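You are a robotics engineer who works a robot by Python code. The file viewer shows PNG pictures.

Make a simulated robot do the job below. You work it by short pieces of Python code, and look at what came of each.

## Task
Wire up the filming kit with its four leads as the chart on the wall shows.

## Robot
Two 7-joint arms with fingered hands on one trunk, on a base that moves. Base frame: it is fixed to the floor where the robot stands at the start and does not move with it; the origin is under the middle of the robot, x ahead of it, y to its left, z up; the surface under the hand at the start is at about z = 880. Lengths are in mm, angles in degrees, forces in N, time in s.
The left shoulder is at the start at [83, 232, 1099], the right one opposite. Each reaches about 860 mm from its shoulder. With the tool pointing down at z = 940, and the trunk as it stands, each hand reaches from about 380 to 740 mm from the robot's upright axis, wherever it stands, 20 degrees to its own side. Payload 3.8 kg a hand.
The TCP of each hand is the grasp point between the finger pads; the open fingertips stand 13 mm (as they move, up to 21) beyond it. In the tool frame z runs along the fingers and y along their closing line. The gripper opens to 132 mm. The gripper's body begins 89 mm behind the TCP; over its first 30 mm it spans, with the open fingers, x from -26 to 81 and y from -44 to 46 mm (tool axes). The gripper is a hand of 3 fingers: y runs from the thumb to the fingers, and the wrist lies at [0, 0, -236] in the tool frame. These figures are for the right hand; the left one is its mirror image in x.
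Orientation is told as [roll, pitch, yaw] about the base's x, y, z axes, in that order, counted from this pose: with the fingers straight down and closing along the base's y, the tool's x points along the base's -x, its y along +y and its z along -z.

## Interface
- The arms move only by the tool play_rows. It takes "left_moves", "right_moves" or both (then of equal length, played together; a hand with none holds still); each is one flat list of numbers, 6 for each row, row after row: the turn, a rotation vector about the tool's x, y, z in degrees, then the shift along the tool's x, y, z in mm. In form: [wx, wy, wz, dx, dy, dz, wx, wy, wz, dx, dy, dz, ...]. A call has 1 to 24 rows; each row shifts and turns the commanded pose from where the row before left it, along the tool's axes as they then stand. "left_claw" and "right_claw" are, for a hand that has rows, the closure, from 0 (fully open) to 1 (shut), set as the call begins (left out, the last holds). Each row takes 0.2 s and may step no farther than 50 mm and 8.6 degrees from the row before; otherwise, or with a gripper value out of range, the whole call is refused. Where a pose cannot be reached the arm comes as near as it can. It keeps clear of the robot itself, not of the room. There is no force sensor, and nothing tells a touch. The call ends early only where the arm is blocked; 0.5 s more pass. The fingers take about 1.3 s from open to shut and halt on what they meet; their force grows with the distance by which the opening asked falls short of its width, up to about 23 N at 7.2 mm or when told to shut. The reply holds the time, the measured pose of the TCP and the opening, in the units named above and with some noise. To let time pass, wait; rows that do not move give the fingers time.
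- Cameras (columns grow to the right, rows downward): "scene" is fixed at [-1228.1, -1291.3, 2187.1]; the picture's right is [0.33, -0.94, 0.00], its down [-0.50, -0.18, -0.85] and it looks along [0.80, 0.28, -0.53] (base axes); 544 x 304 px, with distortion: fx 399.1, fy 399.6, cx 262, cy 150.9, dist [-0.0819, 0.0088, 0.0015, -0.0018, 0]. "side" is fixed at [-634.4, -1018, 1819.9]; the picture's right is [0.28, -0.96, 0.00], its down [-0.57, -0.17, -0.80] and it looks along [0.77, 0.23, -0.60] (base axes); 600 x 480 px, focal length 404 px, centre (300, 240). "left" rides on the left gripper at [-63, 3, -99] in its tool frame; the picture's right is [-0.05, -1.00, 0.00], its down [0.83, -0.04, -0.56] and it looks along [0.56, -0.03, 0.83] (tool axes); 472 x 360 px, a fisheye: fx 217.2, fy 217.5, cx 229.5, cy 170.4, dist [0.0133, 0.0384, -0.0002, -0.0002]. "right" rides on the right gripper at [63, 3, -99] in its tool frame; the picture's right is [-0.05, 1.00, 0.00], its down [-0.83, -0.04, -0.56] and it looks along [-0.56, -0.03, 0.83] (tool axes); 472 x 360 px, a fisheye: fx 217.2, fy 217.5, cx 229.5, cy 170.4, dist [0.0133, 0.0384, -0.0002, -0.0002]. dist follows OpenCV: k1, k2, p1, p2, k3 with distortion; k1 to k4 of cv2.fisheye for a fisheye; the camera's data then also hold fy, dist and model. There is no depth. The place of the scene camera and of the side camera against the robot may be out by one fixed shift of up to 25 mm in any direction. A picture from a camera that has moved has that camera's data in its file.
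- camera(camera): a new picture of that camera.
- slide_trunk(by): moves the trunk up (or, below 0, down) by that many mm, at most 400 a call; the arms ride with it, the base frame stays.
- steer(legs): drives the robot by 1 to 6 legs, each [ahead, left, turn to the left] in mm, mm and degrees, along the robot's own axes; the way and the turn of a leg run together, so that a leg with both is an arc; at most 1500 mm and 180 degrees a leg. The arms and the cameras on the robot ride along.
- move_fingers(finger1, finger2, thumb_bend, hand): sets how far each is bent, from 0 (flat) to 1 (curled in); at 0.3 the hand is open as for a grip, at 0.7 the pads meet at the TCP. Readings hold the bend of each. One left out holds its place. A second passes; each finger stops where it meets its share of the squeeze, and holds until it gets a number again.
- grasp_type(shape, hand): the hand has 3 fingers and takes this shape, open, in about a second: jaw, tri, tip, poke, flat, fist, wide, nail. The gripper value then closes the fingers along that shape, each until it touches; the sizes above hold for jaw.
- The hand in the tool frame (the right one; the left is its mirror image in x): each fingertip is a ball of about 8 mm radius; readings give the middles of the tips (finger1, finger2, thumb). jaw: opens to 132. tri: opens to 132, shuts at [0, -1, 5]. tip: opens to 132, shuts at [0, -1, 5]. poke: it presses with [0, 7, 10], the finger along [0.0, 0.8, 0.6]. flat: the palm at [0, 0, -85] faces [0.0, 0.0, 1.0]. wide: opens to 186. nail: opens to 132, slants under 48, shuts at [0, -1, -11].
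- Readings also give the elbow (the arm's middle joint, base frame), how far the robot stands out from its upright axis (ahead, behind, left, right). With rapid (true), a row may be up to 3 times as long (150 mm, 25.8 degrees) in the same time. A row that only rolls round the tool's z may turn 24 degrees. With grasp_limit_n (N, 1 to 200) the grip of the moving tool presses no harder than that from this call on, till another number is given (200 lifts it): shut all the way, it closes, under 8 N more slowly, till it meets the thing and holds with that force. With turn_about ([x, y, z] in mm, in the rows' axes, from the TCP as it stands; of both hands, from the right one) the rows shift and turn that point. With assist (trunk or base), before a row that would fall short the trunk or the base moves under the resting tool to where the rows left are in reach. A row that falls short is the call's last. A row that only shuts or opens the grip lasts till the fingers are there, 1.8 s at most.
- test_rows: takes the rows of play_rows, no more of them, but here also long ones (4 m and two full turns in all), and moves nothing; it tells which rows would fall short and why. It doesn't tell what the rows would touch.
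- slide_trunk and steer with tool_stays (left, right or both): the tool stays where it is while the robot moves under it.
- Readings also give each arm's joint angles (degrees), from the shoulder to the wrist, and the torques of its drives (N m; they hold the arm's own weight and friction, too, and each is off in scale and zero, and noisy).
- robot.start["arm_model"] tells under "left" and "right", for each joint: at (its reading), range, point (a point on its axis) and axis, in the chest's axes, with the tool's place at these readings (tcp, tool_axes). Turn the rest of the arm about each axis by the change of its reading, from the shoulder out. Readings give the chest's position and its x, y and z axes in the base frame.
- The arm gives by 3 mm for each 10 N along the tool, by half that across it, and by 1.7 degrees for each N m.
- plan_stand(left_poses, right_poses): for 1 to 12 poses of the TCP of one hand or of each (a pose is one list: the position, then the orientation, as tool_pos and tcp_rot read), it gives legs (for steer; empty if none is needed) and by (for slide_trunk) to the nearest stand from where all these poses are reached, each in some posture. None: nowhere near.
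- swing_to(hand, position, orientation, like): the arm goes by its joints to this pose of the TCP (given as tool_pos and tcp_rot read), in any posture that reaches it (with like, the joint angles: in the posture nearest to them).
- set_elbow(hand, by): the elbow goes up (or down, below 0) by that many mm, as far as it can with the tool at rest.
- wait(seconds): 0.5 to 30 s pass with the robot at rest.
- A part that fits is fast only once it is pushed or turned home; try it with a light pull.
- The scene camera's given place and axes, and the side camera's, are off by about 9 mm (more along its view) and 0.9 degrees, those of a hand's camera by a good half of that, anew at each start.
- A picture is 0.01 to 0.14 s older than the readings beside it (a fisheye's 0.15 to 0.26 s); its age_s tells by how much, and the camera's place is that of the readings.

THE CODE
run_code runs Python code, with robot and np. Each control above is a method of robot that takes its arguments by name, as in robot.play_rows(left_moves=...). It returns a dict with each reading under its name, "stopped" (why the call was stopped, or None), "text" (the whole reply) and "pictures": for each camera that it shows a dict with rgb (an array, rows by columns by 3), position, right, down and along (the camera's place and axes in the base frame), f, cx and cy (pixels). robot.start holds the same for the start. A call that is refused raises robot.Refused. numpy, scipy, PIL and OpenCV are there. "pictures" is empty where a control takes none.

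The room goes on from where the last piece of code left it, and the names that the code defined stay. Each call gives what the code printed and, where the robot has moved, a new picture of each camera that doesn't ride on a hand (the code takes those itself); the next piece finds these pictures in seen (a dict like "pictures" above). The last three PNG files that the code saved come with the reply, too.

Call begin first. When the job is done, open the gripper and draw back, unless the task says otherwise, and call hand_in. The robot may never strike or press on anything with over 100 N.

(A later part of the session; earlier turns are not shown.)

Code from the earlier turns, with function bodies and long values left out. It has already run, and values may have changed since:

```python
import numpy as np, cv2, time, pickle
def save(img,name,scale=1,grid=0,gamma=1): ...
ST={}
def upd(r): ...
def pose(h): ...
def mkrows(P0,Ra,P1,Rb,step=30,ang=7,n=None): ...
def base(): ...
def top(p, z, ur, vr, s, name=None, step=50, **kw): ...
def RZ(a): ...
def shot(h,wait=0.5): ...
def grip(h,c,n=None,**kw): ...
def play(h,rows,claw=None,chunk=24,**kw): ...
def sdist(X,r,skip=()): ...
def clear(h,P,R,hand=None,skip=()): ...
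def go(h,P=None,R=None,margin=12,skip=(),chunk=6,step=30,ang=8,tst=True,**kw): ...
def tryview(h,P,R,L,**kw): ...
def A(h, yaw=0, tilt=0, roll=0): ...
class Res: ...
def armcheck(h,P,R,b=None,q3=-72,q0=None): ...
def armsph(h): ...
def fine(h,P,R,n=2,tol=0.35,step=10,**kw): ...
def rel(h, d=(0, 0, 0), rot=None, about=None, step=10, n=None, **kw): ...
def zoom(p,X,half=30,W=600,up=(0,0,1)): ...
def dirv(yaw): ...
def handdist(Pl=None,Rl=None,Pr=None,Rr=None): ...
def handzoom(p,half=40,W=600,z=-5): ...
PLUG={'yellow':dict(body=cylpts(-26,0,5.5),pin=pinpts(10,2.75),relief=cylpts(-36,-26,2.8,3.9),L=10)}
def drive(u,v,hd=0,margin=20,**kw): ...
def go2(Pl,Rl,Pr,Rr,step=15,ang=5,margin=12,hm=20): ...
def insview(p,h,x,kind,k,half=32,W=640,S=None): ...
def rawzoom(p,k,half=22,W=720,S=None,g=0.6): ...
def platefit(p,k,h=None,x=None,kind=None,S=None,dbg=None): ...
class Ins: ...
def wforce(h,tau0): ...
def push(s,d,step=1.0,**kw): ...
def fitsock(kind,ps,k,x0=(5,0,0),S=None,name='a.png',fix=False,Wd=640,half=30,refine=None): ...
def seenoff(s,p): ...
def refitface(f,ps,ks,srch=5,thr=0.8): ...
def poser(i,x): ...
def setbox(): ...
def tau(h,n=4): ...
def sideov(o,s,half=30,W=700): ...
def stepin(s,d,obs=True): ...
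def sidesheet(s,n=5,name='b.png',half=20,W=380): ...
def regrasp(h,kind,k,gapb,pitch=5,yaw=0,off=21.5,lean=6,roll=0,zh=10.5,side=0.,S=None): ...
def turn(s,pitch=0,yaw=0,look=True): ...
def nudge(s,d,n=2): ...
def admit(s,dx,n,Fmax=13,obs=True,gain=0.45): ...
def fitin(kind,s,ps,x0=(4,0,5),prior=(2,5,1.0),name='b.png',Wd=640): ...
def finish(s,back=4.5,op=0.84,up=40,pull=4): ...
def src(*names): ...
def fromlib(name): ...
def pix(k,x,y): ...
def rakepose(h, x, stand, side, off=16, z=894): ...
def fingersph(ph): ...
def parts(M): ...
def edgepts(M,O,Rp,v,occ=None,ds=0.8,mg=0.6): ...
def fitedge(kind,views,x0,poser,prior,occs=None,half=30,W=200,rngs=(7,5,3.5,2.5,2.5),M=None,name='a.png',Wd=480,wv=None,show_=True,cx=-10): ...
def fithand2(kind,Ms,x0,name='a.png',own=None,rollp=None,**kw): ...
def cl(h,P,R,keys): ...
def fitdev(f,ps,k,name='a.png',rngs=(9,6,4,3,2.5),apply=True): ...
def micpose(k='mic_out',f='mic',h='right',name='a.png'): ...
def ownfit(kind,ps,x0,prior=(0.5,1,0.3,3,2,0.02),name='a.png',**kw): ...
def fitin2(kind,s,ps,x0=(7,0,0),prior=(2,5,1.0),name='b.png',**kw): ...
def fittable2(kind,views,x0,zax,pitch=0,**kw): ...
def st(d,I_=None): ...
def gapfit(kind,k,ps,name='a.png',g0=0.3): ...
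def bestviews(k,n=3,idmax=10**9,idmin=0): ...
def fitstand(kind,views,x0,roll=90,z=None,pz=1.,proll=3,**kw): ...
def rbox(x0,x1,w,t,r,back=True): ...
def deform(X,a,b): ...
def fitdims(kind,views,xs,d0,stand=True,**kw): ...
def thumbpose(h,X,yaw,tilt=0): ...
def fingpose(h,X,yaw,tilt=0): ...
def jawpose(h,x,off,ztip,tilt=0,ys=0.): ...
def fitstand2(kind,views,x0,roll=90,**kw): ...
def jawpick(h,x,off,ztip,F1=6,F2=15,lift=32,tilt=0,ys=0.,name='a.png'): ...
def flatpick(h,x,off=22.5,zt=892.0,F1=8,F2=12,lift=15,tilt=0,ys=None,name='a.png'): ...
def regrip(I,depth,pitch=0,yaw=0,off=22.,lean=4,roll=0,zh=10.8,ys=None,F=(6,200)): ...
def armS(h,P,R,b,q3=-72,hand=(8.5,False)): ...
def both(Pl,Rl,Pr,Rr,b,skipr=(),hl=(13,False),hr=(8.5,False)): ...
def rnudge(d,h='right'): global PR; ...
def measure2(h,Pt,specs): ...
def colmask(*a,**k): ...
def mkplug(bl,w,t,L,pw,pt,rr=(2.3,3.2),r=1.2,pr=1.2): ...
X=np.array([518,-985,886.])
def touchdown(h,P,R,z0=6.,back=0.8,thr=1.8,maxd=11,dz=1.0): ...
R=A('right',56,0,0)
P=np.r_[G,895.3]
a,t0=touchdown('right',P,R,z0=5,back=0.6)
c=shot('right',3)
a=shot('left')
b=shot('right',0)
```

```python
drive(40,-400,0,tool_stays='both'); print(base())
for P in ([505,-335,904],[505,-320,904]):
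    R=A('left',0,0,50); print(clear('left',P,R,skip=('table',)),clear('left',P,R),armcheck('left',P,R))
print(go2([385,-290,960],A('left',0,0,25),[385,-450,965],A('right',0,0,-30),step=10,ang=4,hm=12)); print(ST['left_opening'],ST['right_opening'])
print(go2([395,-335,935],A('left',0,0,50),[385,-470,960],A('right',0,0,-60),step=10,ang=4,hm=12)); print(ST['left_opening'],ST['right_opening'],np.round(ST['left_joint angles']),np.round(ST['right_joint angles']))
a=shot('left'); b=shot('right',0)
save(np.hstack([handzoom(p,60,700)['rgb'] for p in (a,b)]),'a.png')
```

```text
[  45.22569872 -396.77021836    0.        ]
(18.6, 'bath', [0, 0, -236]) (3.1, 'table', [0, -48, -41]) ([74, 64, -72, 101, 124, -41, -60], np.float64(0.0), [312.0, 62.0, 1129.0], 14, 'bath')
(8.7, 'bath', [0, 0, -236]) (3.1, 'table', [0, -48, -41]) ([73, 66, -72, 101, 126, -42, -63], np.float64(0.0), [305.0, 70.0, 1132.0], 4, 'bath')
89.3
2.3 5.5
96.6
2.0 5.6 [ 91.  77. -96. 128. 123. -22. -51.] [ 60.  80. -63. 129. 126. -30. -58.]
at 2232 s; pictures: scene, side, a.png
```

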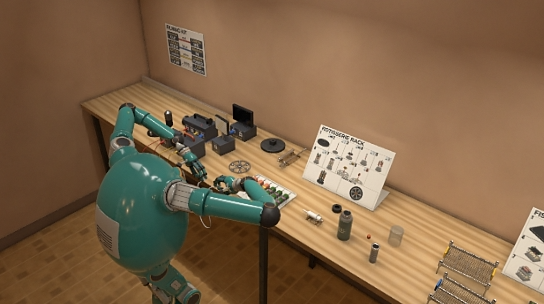

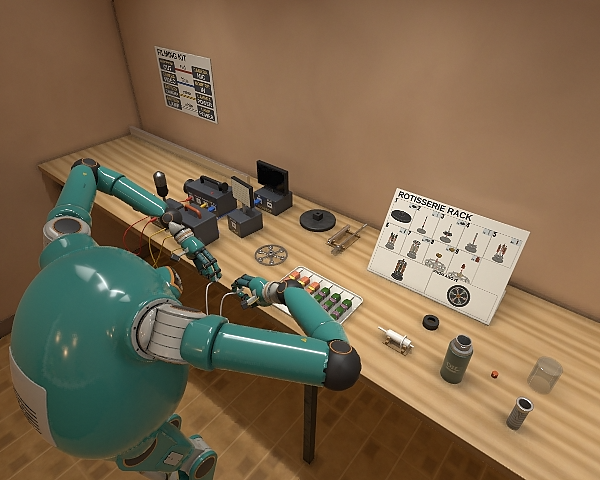

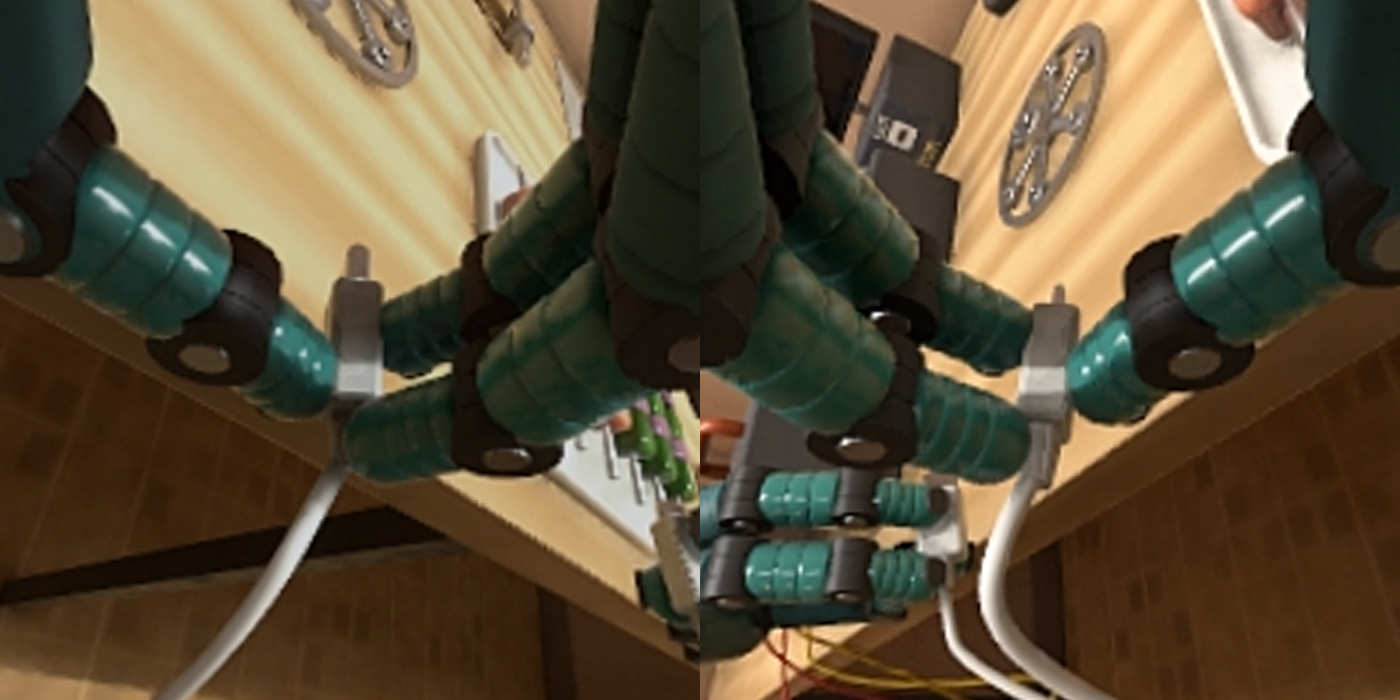

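```python
print(go('right',[380,-480,975],A('right',0,0,-85),step=10,ang=4),ST['right_opening'],np.round(ST['right_joint angles']))
RL=A('left',0,0,50)
print(go('left',[450,-348,922],RL,step=10,margin=8)); print(go('left',[512,-350,914],RL,step=10,margin=6),sdist(*armsph('left')))
a=fine('left',[512,-350,906],RL,n=2,step=3); print(a['toolf'][0].round(1),clear('left',*a['toolf']),handdist())
rel('left',[0,0,-2.0],step=2)
upd(robot.move_fingers(finger1=0.58,finger2=0.58,hand='left'))
a=shot('left'); ra=shot('right',0)
rel('left',[0,12,1],step=3); b=shot('left')
rel('left',[0,12,1],step=3); c=shot('left'); rc=shot('right',0)
X=np.array([522,-355,886.])
save(np.vstack([np.hstack([handzoom(p,45,600)['rgb'] for p in (a,b,c)]),np.hstack([zoom(p,X,45,600)['rgb'] for p in (ra,rc,c)])]),'a.png')
```

```text
(54.1, 'table', [0, -48, -41]) 5.6 [ 27.  67. -34. 120. 148. -42. -91.]
(21.1, 'table', [0, -48, -41])
left pos [ 514.5 -350.7  915.1] rpy [ 50.2  -0.1 179.7] open 2.0 q [85, 63, -85, 100, 135, -36, -66] elb [ 330.   47. 1165.]
base [  45. -397.] 0.0 trunk [-462.0, 20.0] t 2238.5
Traceback (most recent call last):
  File "code276", line 3, in <module>
    print(go('left',[450,-348,922],RL,step=10,margin=8)); print(go('left',[512,-350,914],RL,step=10,margin=6),sdist(*armsph('left')))
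                                                                ~~^^^^^^^^^^^^^^^^^^^^^^^^^^^^^^^^^^^^^^^^^^^
Halt: arm near (np.float64(23.922967646489553), 'bath', np.int64(26))
at 2239 s; pictures: scene, side
```

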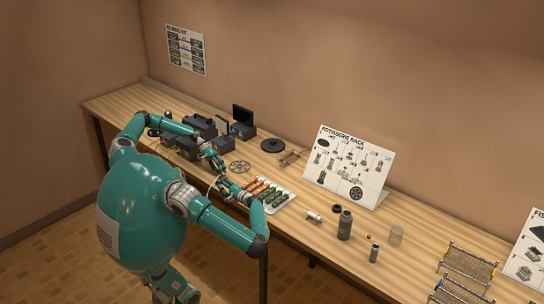

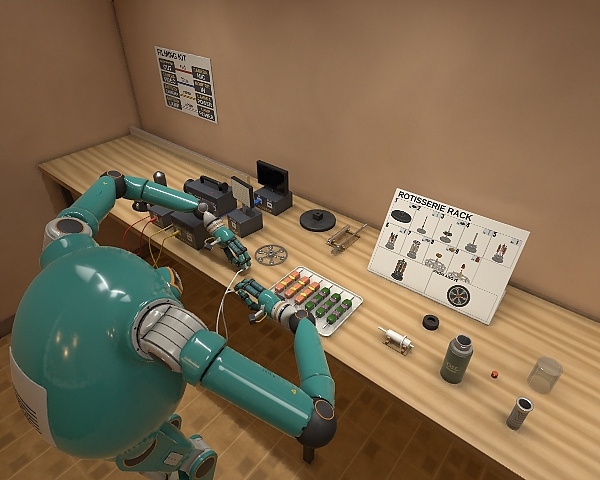

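```python
a=fine('left',[506,-373,906],RL,n=2,step=4); print(a['toolf'][0].round(1),clear('left',*a['toolf']),handdist(),sdist(*armsph('left')))
rel('left',[0,0,-2.0],step=2)
upd(robot.move_fingers(finger1=0.58,finger2=0.58,hand='left'))
a=shot('left'); ra=shot('right',0)
rel('left',[0,11,1],step=3); b=shot('left')
rel('left',[0,10,2],step=3); c=shot('left'); rc=shot('right',0); print(sdist(*armsph('left')))
X=np.array([515,-378,886.])
save(np.vstack([np.hstack([handzoom(p,45,600)['rgb'] for p in (a,b,c)]),np.hstack([zoom(p,X,45,600)['rgb'] for p in (ra,rc,c)])]),'a.png')
```

```text
[ 506.  -373.   904.7] (3.6, 'table', [0, -48, -41]) 127.0 (np.float64(37.56569701186356), 'bath', np.int64(25))
(np.float64(24.820514196072793), 'bath', np.int64(26))
at 2248 s; pictures: scene, side, a.png
```

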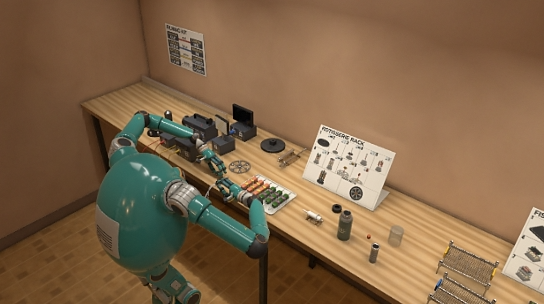

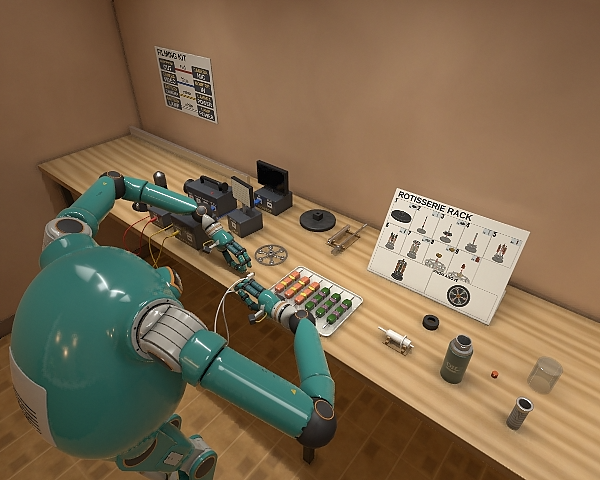

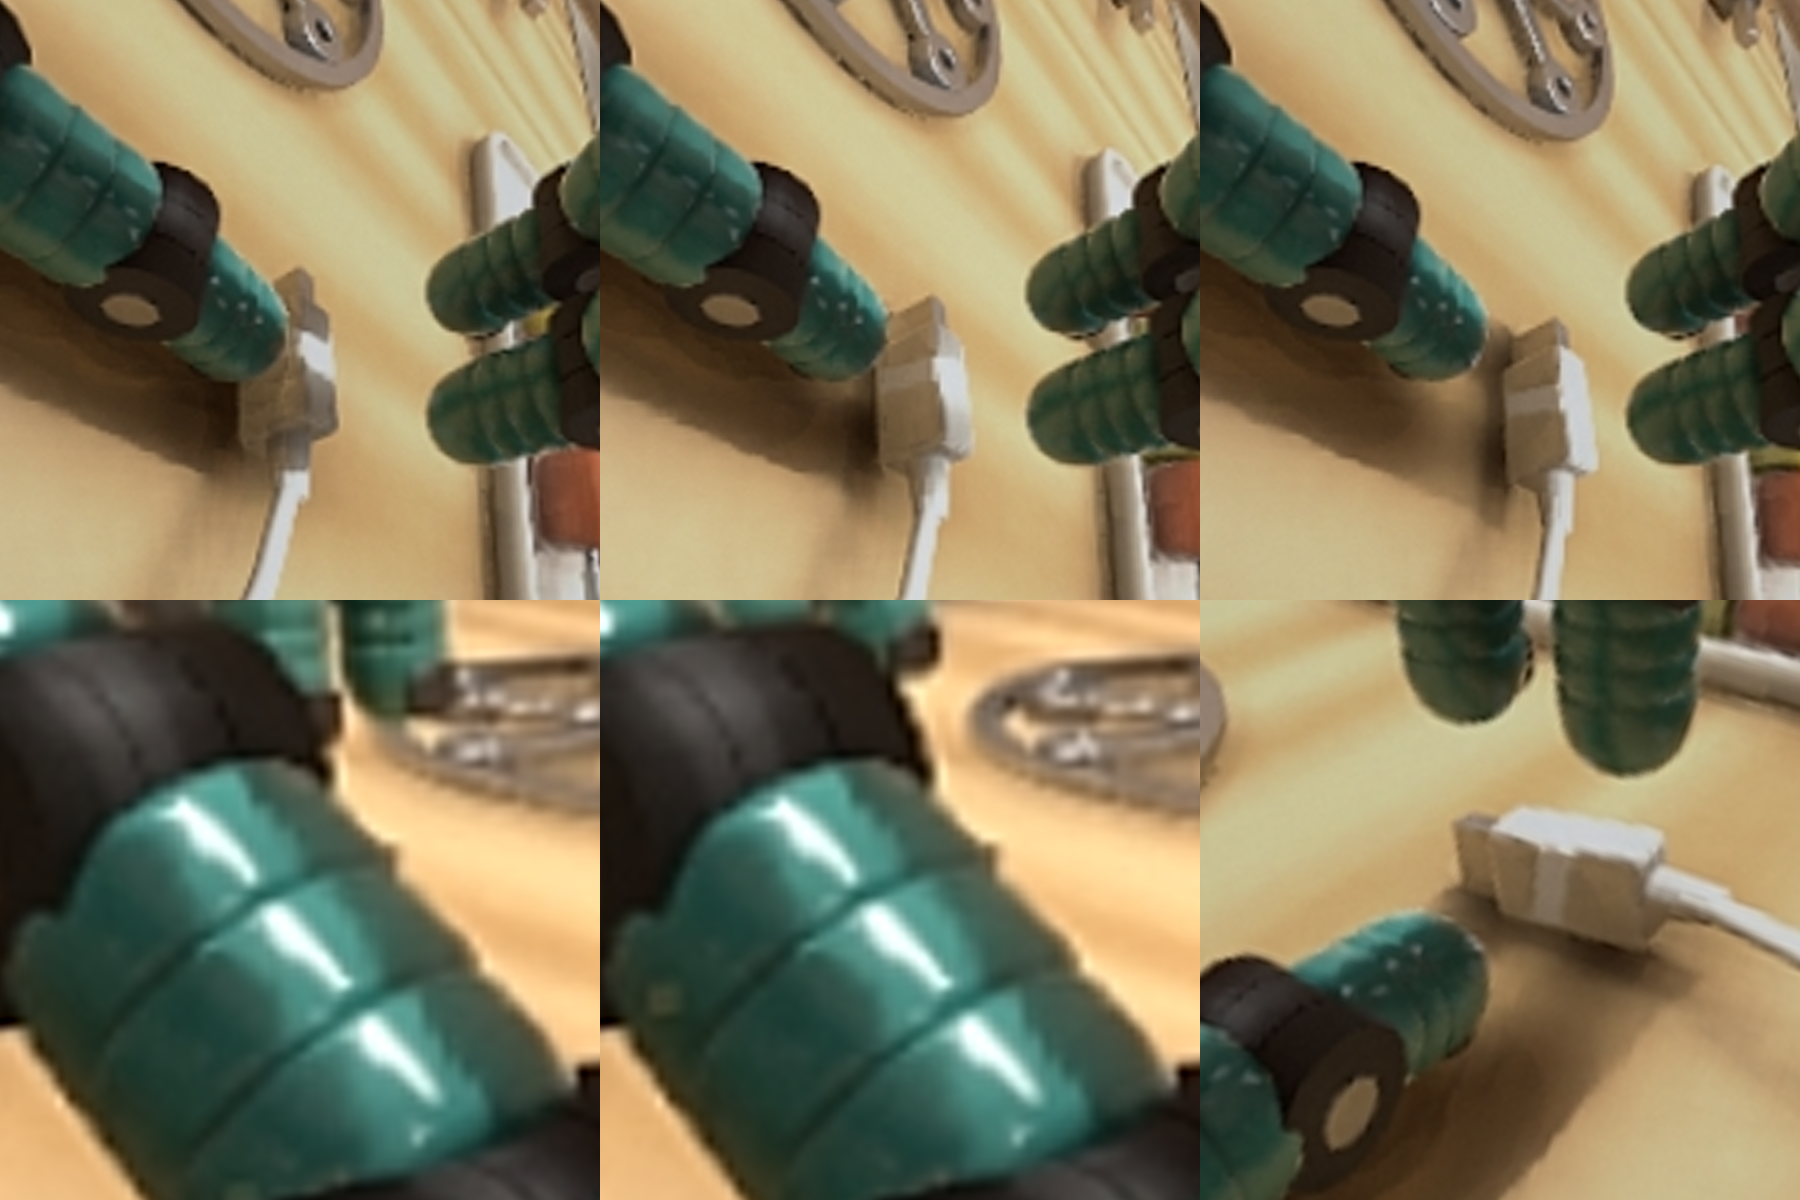

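```python
rel('left',[0,0,40],step=8)
print(go('left',[515,-350,985],A('left',0,0,15))); grip('left',0.55)
drive(-40,-400,0,tool_stays='both'); print(base(),ST['right_opening'])
a=shot('left')
RRr=A('right',0,0,-85)
print(go('right',[335,-440,950],RRr,step=10),handdist()); b=shot('left',1.0)
print(go('right',[315,-375,935],RRr,step=10),handdist()); c=shot('left',1.5)
X=np.array([515,-378,886.])
save(np.hstack([zoom(p,X,45,600)['rgb'] for p in (a,b,c)]),'a.png')
```

```text
(41.2, 'table', [0, -23, 4])
[ -47.72383632 -403.5255078    -0.1       ] 5.7
(52.2, 'table', [0, -48, -41]) 151.3
(79.3, 'table', [0, -18, -112]) 154.6
at 2263 s; pictures: scene, side, a.png
```

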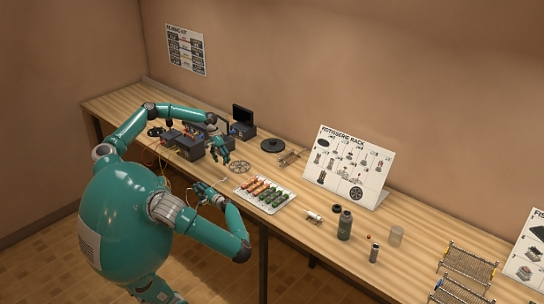

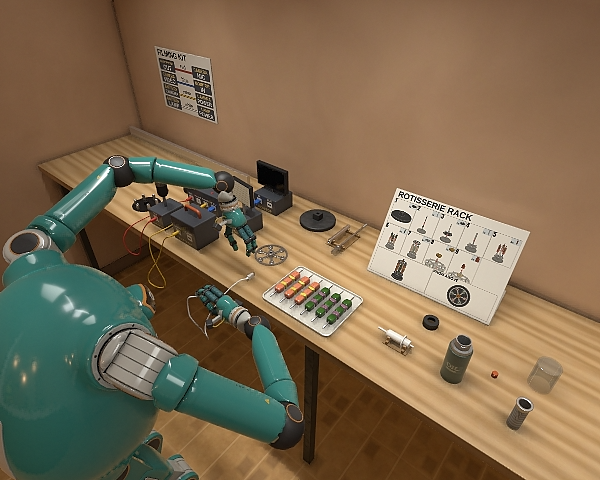

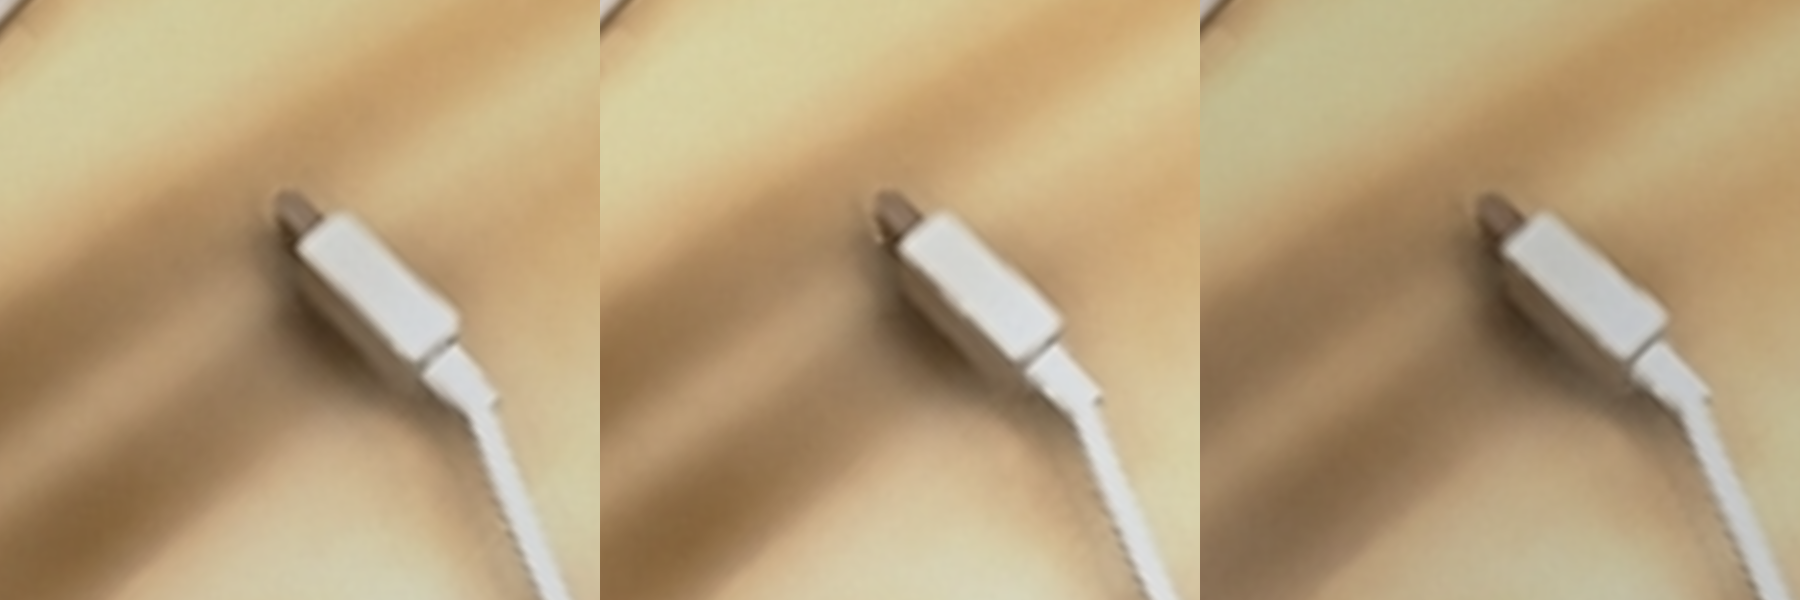

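```python
AV=[c]
tryview('left',[505,-378,935],A('left',10,0,0),AV,margin=8)
top(AV[-1],890,(460,560),(-430,-330),7,'b.png',step=10)
print(ST['left_fingertips'])
```

```text
758 (42.5, 'table', [12, 37, 4]) [ 449. -394. 1028.] [116, 30, -106, 68, 118, -70, -27] [ 313. -167. 1260.]
[[-11.3, 37.2, 4.1], [11.7, 37.4, 5.1], [-0.3, -37.8, 5.0]]
at 2264 s; pictures: scene, side, b.png
```

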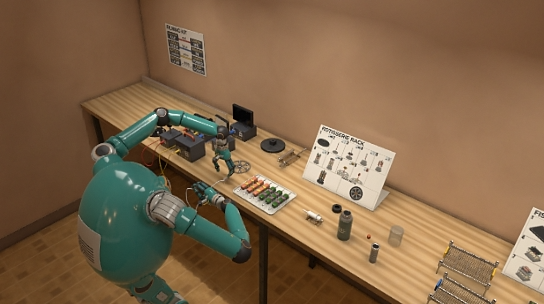

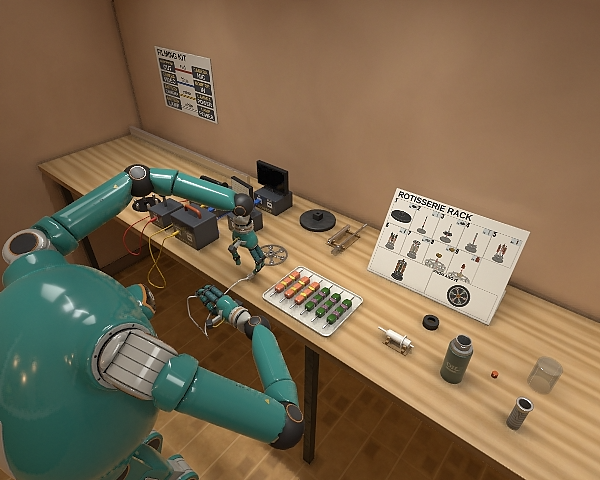

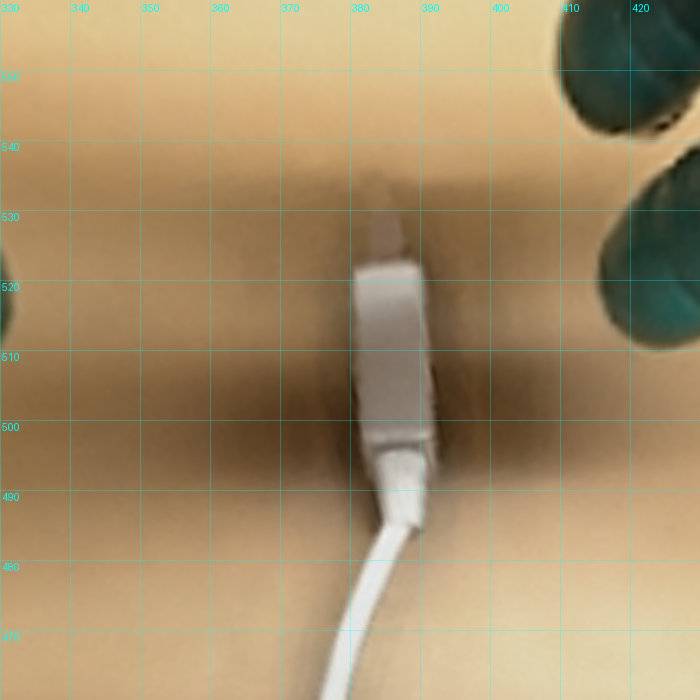

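```python
xA=fitstand('wa',AV,[519.2,-385.8,3],90,pz=0.1,proll=0.1,rngs=(6,4,3,2.5),name='b.png')
def tipover(h,kind,x,side,pics=True):
    # side=+1: tip to the left. Uses the rear finger of the hand (fingers must be on the far side)
    w,t=PLUG[kind]['_w'],PLUG[kind]['_t']; yw=x[3]; R=A(h,yw,0,0); tips=np.array(ST[h+'_fingertips'])
    W_=tips@R.T; i=int(np.argmin(W_[:2]@dirv(yw))); y=RZ(yw)@[0,side,0]
    C=np.r_[x[:2],0]-dirv(yw)*13+y*0.8+[0,0,880+w+8.6]; P=C-W_[i]
    print(clear(h,P,R,skip=('table',)))
    go(h,P+[0,0,16],R,margin=6)
    a,t0=touchdown(h,P,R,z0=4,back=0.0,thr=1.5,maxd=8,dz=0.9)
    P0,_=pose(h); Q=a['toolf'][0].copy(); out=[a]; d=np.hypot(w,t); prev=np.zeros(3)
    s=w/16.
    for dy,dz in [(4.5*s,0.7),(9*s,1.0),(13*s,0.2),(17*s,-1.2*s),(20*s,-4.5*s)]:
        nxt=y*dy+[0,0,dz]; play(h,mkrows(Q+prev,R,Q+nxt,R,1.5,1.0)); prev=nxt; out.append(shot(h)); print(round(dy,1),dz,wforce(h,t0).round(1))
    return out
O=tipover('left','wa',xA,1)
X=np.r_[xA[:2],886]-dirv(xA[3])*13+[0,6,0]
save(np.vstack([np.hstack([zoom(p,X,36,600)['rgb'] for p in O[:3]]),np.hstack([zoom(p,X,36,600)['rgb'] for p in O[3:]])]),'a.png')
```

```text
wa [ 518.12 -385.49  888.07    3.13   -9.34   90.01]
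(50.1, 'wheel', [12, 37, 4])
move off by [2.3 2.9 1.9] 0.5
touch after 3.6 F [ 0.1  0.2 -2.2] read [ 515.3 -349.2  909.5]
   now [ 515.6 -349.   908.9] aim [ 514.3 -347.6  908.7] [ 0.1  0.1 -3. ]
4.5 0.7 [ 0.1  0.  -3. ]
9.0 1.0 [-0.1 -0.5  0.1]
13.0 0.2 [-0.2 -0.2 -0.4]
17.0 -1.2 [ 0.  -0.1  0. ]
20.0 -4.5 [-0.   0.1  0.9]
at 2283 s; pictures: scene, side, b.png, a.png
```

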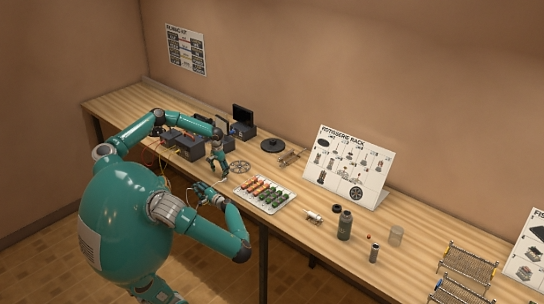

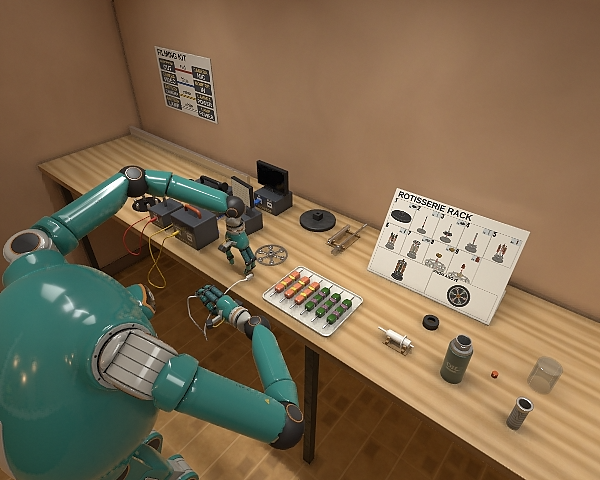

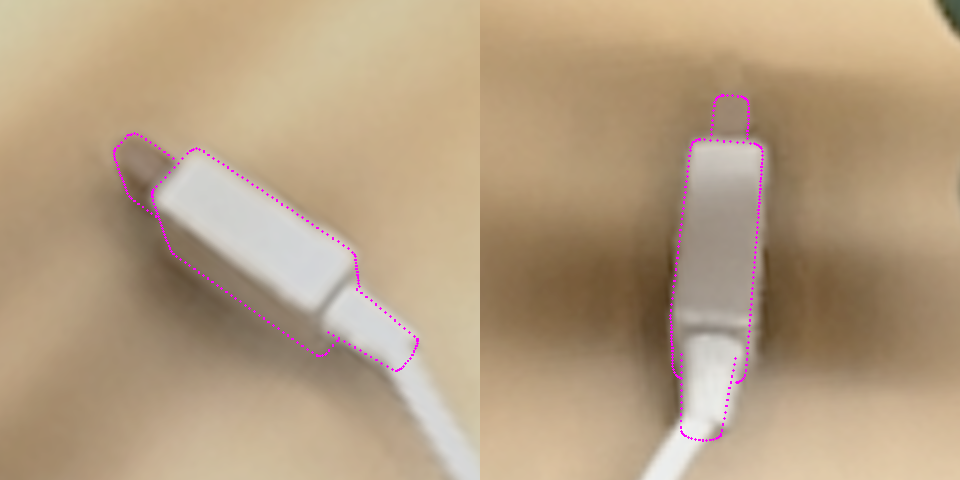

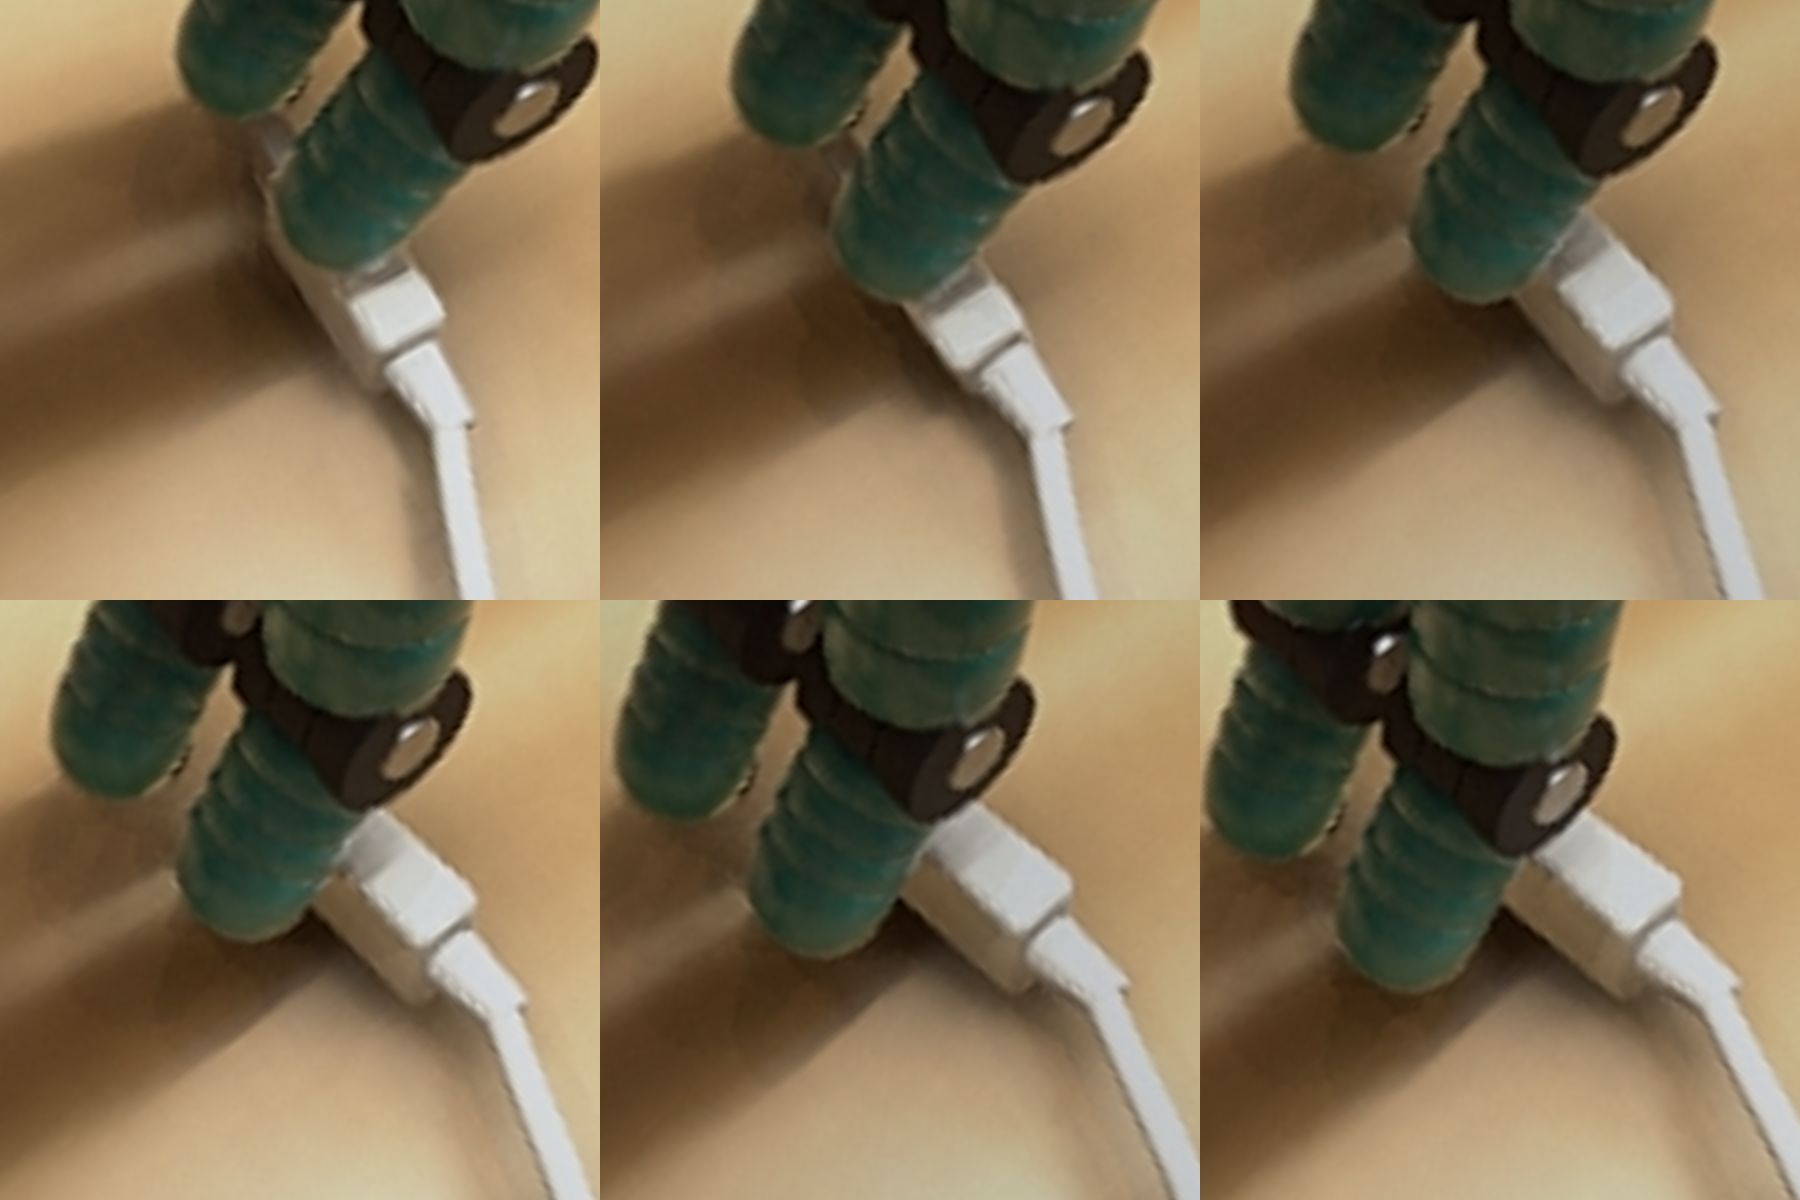

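```python
rel('left',[0,0,25],step=6)
p1=shot('left'); go('left',[505,-385,935],A('left',5,0,0),margin=8); p2=shot('left')
xA=fitstand('wa',[p1,p2],xA[[0,1,3]],90,pz=0.1,proll=0.1,rngs=(6,4,3,2.5),name='b.png')
def tipover(h,kind,x,side,y0=-2.0,N=5.,total=22,step=2.):
    w,t=PLUG[kind]['_w'],PLUG[kind]['_t']; yw=x[3]; R=A(h,yw,0,0); tips=np.array(ST[h+'_fingertips'])
    W_=tips@R.T; i=int(np.argmin(W_[:2]@dirv(yw))); y=RZ(yw)@[0,side,0]
    C=np.r_[x[:2],0]-dirv(yw)*13+y*y0+[0,0,880+w+8.6]; P=C-W_[i]
    go(h,P+[0,0,14],R,margin=6)
    a,t0=touchdown(h,P,R,z0=3,back=0.0,thr=N-1,maxd=8,dz=0.9)
    Q=a['toolf'][0].copy(); out=[a]; prev=np.zeros(3); f=wforce(h,t0); dy=0; dz=0
    while dy<total:
        dy+=step; dz+=float(np.clip((-f[2]-N)*0.3,-1.6,1.0)); dz=max(dz,t-w-1.5)
        nxt=y*dy+[0,0,dz]; play(h,mkrows(Q+prev,R,Q+nxt,R,1.5,1.0)); prev=nxt; out.append(shot(h)); f=wforce(h,t0); print(round(dy,1),round(dz,1),f.round(1))
    return out
O=tipover('left','wa',xA,1,total=18)
X=np.r_[xA[:2],886]-dirv(xA[3])*13+[0,6,0]
ims=[zoom(p,X,32,380)['rgb'] for p in O]
save(np.vstack([np.hstack(ims[:5]),np.hstack(ims[5:10])]),'a.png')
```

```text
move off by [-2.6 -1.8  0.5] 0.2
wa [ 515.37 -385.65  888.      2.94   -4.99   90.04]
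touch after 5.4 F [ 0.2  0.1 -5.6] read [ 512.  -351.1  910.5]
   now [ 512.4 -351.4  909. ] aim [ 512.4 -350.9  910.3] [ 0.4 -0.1 -6. ]
2.0 0.3 [ 0.1  0.5 -5. ]
4.0 0.3 [ 0.5  1.5 -3.8]
6.0 -0.1 [ 0.3  1.6 -4.5]
8.0 -0.2 [ 0.3  1.1 -5.8]
10.0 0.0 [ 0.1  0.5 -4. ]
12.0 -0.3 [-0.1 -0.7 -1.5]
14.0 -1.4 [ 0.1 -1.3 -3.1]
16.0 -1.9 [-0. -1. -4.]
18.0 -2.2 [ 0.  -0.2 -0.4]
at 2311 s; pictures: scene, side, b.png, a.png
```

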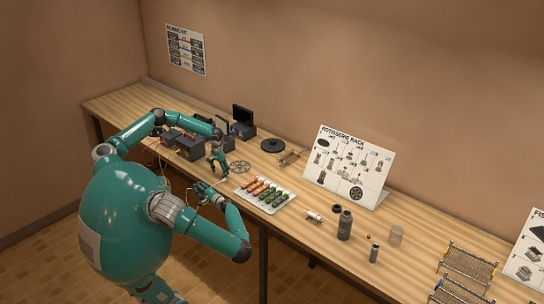

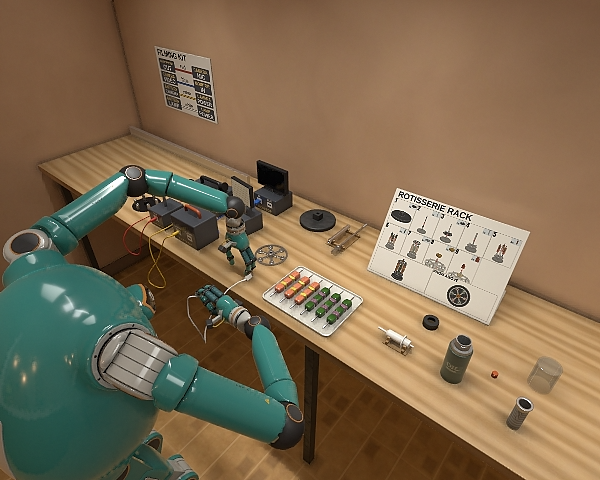

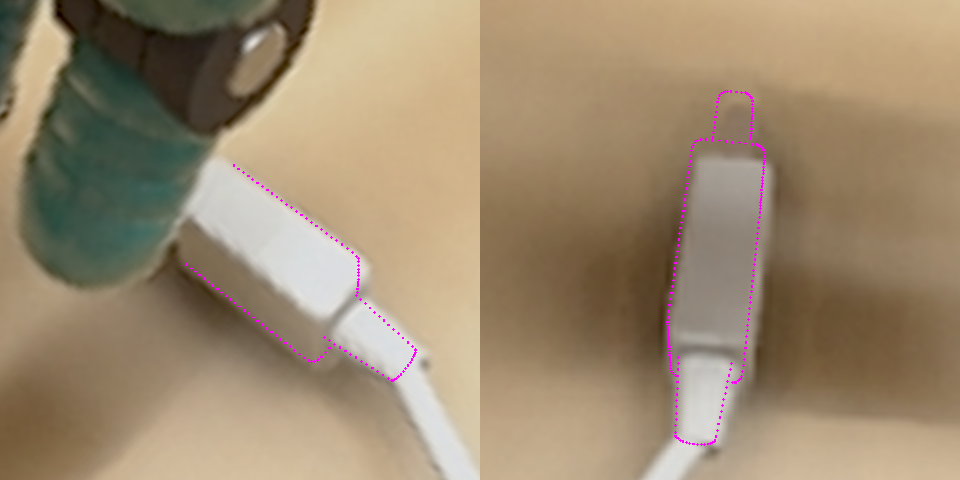

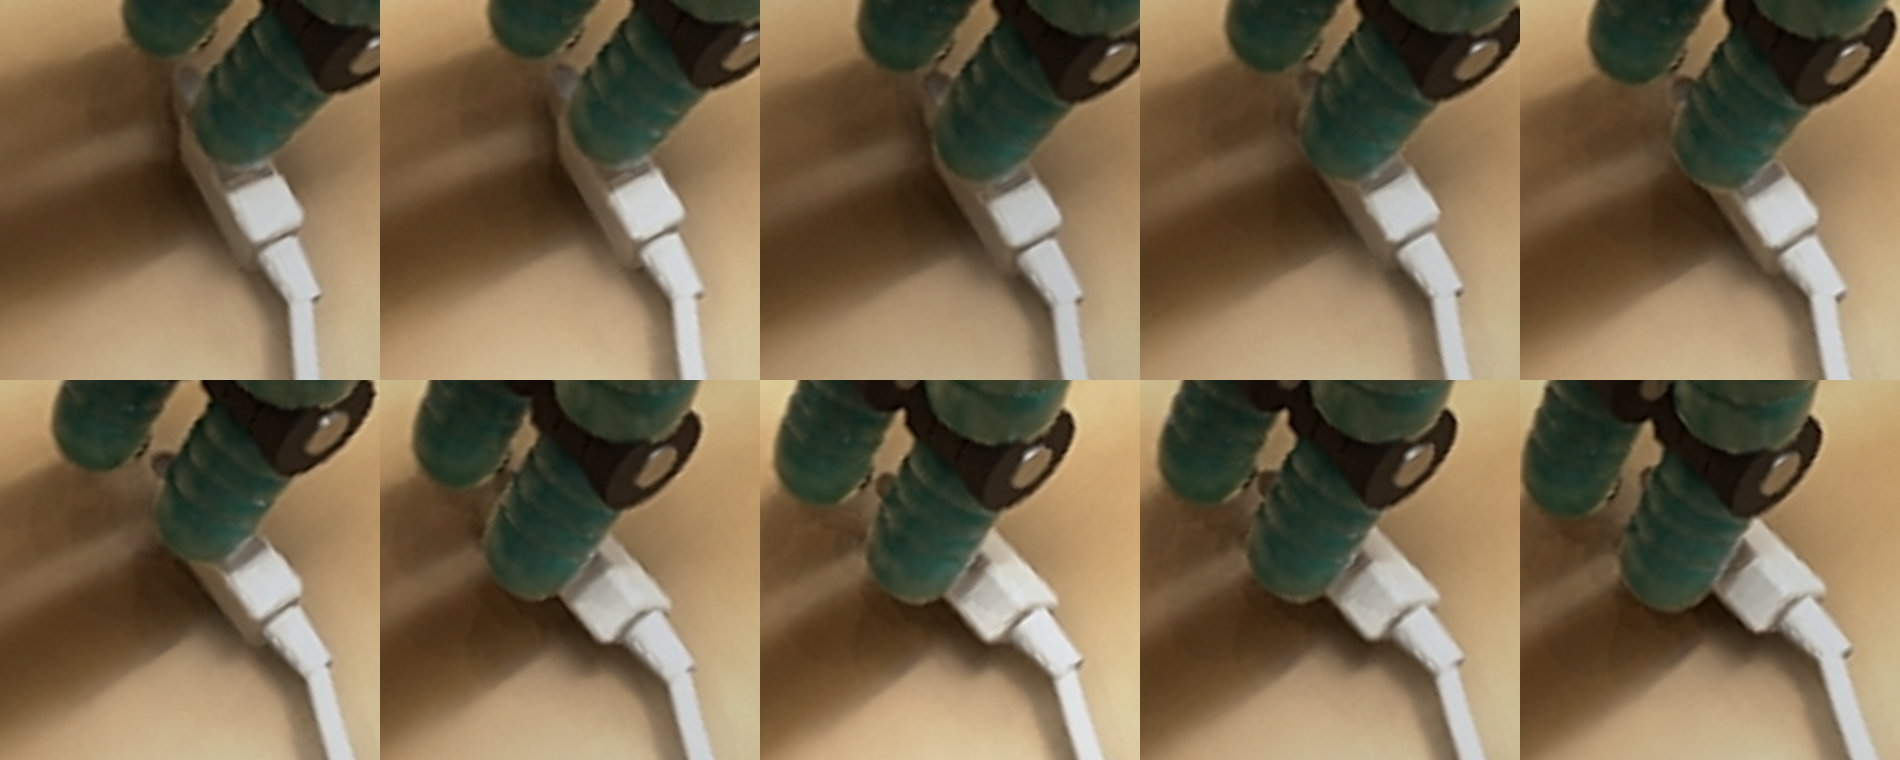

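```python
t0=tau('left'); O=[]
Pq,Rq=pose('left'); Pq=shot('left',0)['toolf'][0]; Rq=A('left',xA[3],0,0)
for d in [(0,0.8,-1.5),(0,0.8,-1.5),(0,0.5,-1.5),(0,0.3,-1.3),(0,0,-1.0)]:
    play('left',mkrows(Pq,Rq,Pq+d,Rq,1.5,1)); Pq=Pq+d; O.append(shot('left')); f=wforce('left',t0); print(O[-1]['toolf'][0].round(1),f.round(1))
    if f[2]<-5: break
ims=[zoom(p,X,32,380)['rgb'] for p in O]
save(np.hstack(ims),'a.png')
```

```text
[ 511.8 -332.4  904.2] [-0.1 -0.   0.2]
[ 510.7 -332.4  902.1] [ 0.  -0.1  0.7]
[ 510.6 -331.1  900.4] [-0.2  0.2  0.4]
[ 510.3 -331.2  900.1] [ 0.  -0.1  0.8]
[ 510.7 -331.2  897.9] [-0.1 -0.2 -0.3]
at 2320 s; pictures: scene, side, a.png
```

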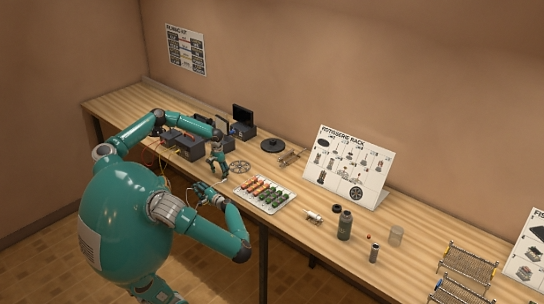

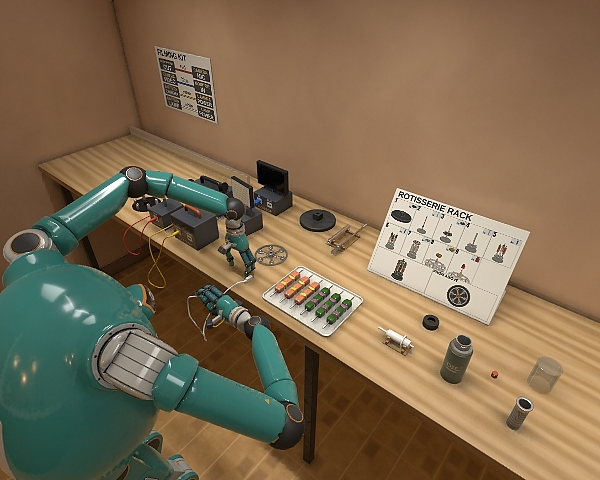

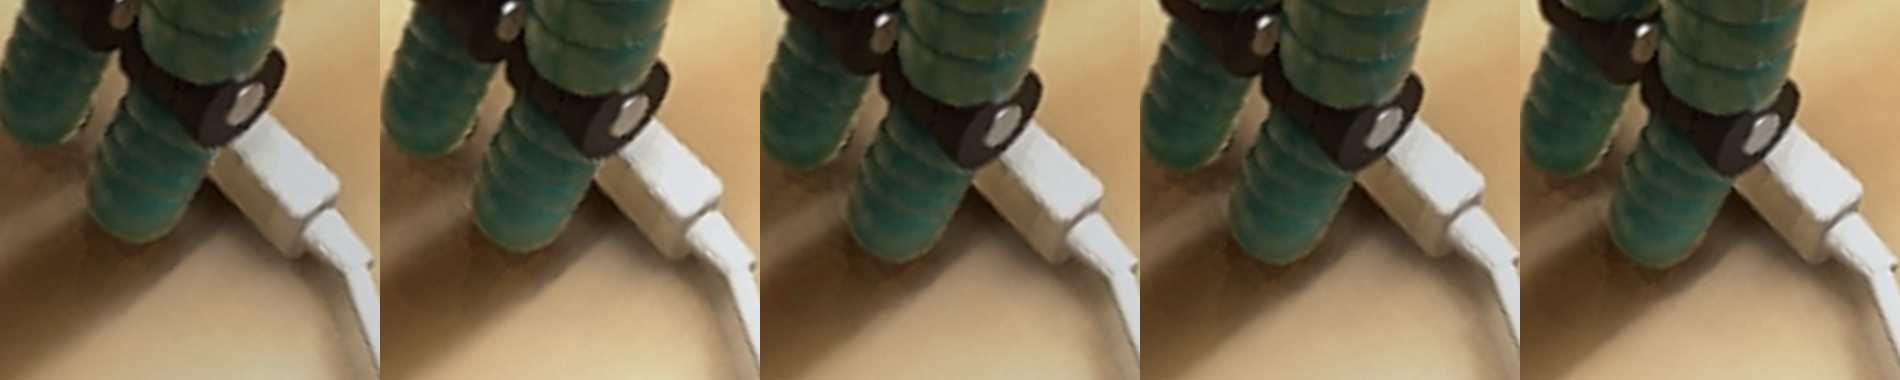

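```python
rel('left',[0,0,35],step=8); p1=shot('left')
print(go('right',[350,-470,960],A('right',0,0,-50),step=10,ang=5)); print(go('right',[370,-500,975],A('right',-10,0,0),step=10,ang=5),ST['right_opening'],handdist())
go('left',[500,-388,935],A('left',5,0,0),margin=8); p2=shot('left')
top(p2,890,(460,560),(-440,-340),7,'b.png',step=10)
r=shot('right',0); save(handzoom(r,60,600)['rgb'],'a.png')
```

```text
(84.4, 'table', [0, -48, -41])
(89.5, 'table', [-12, 11, 4]) 5.8 103.1
at 2330 s; pictures: scene, side, b.png, a.png
```

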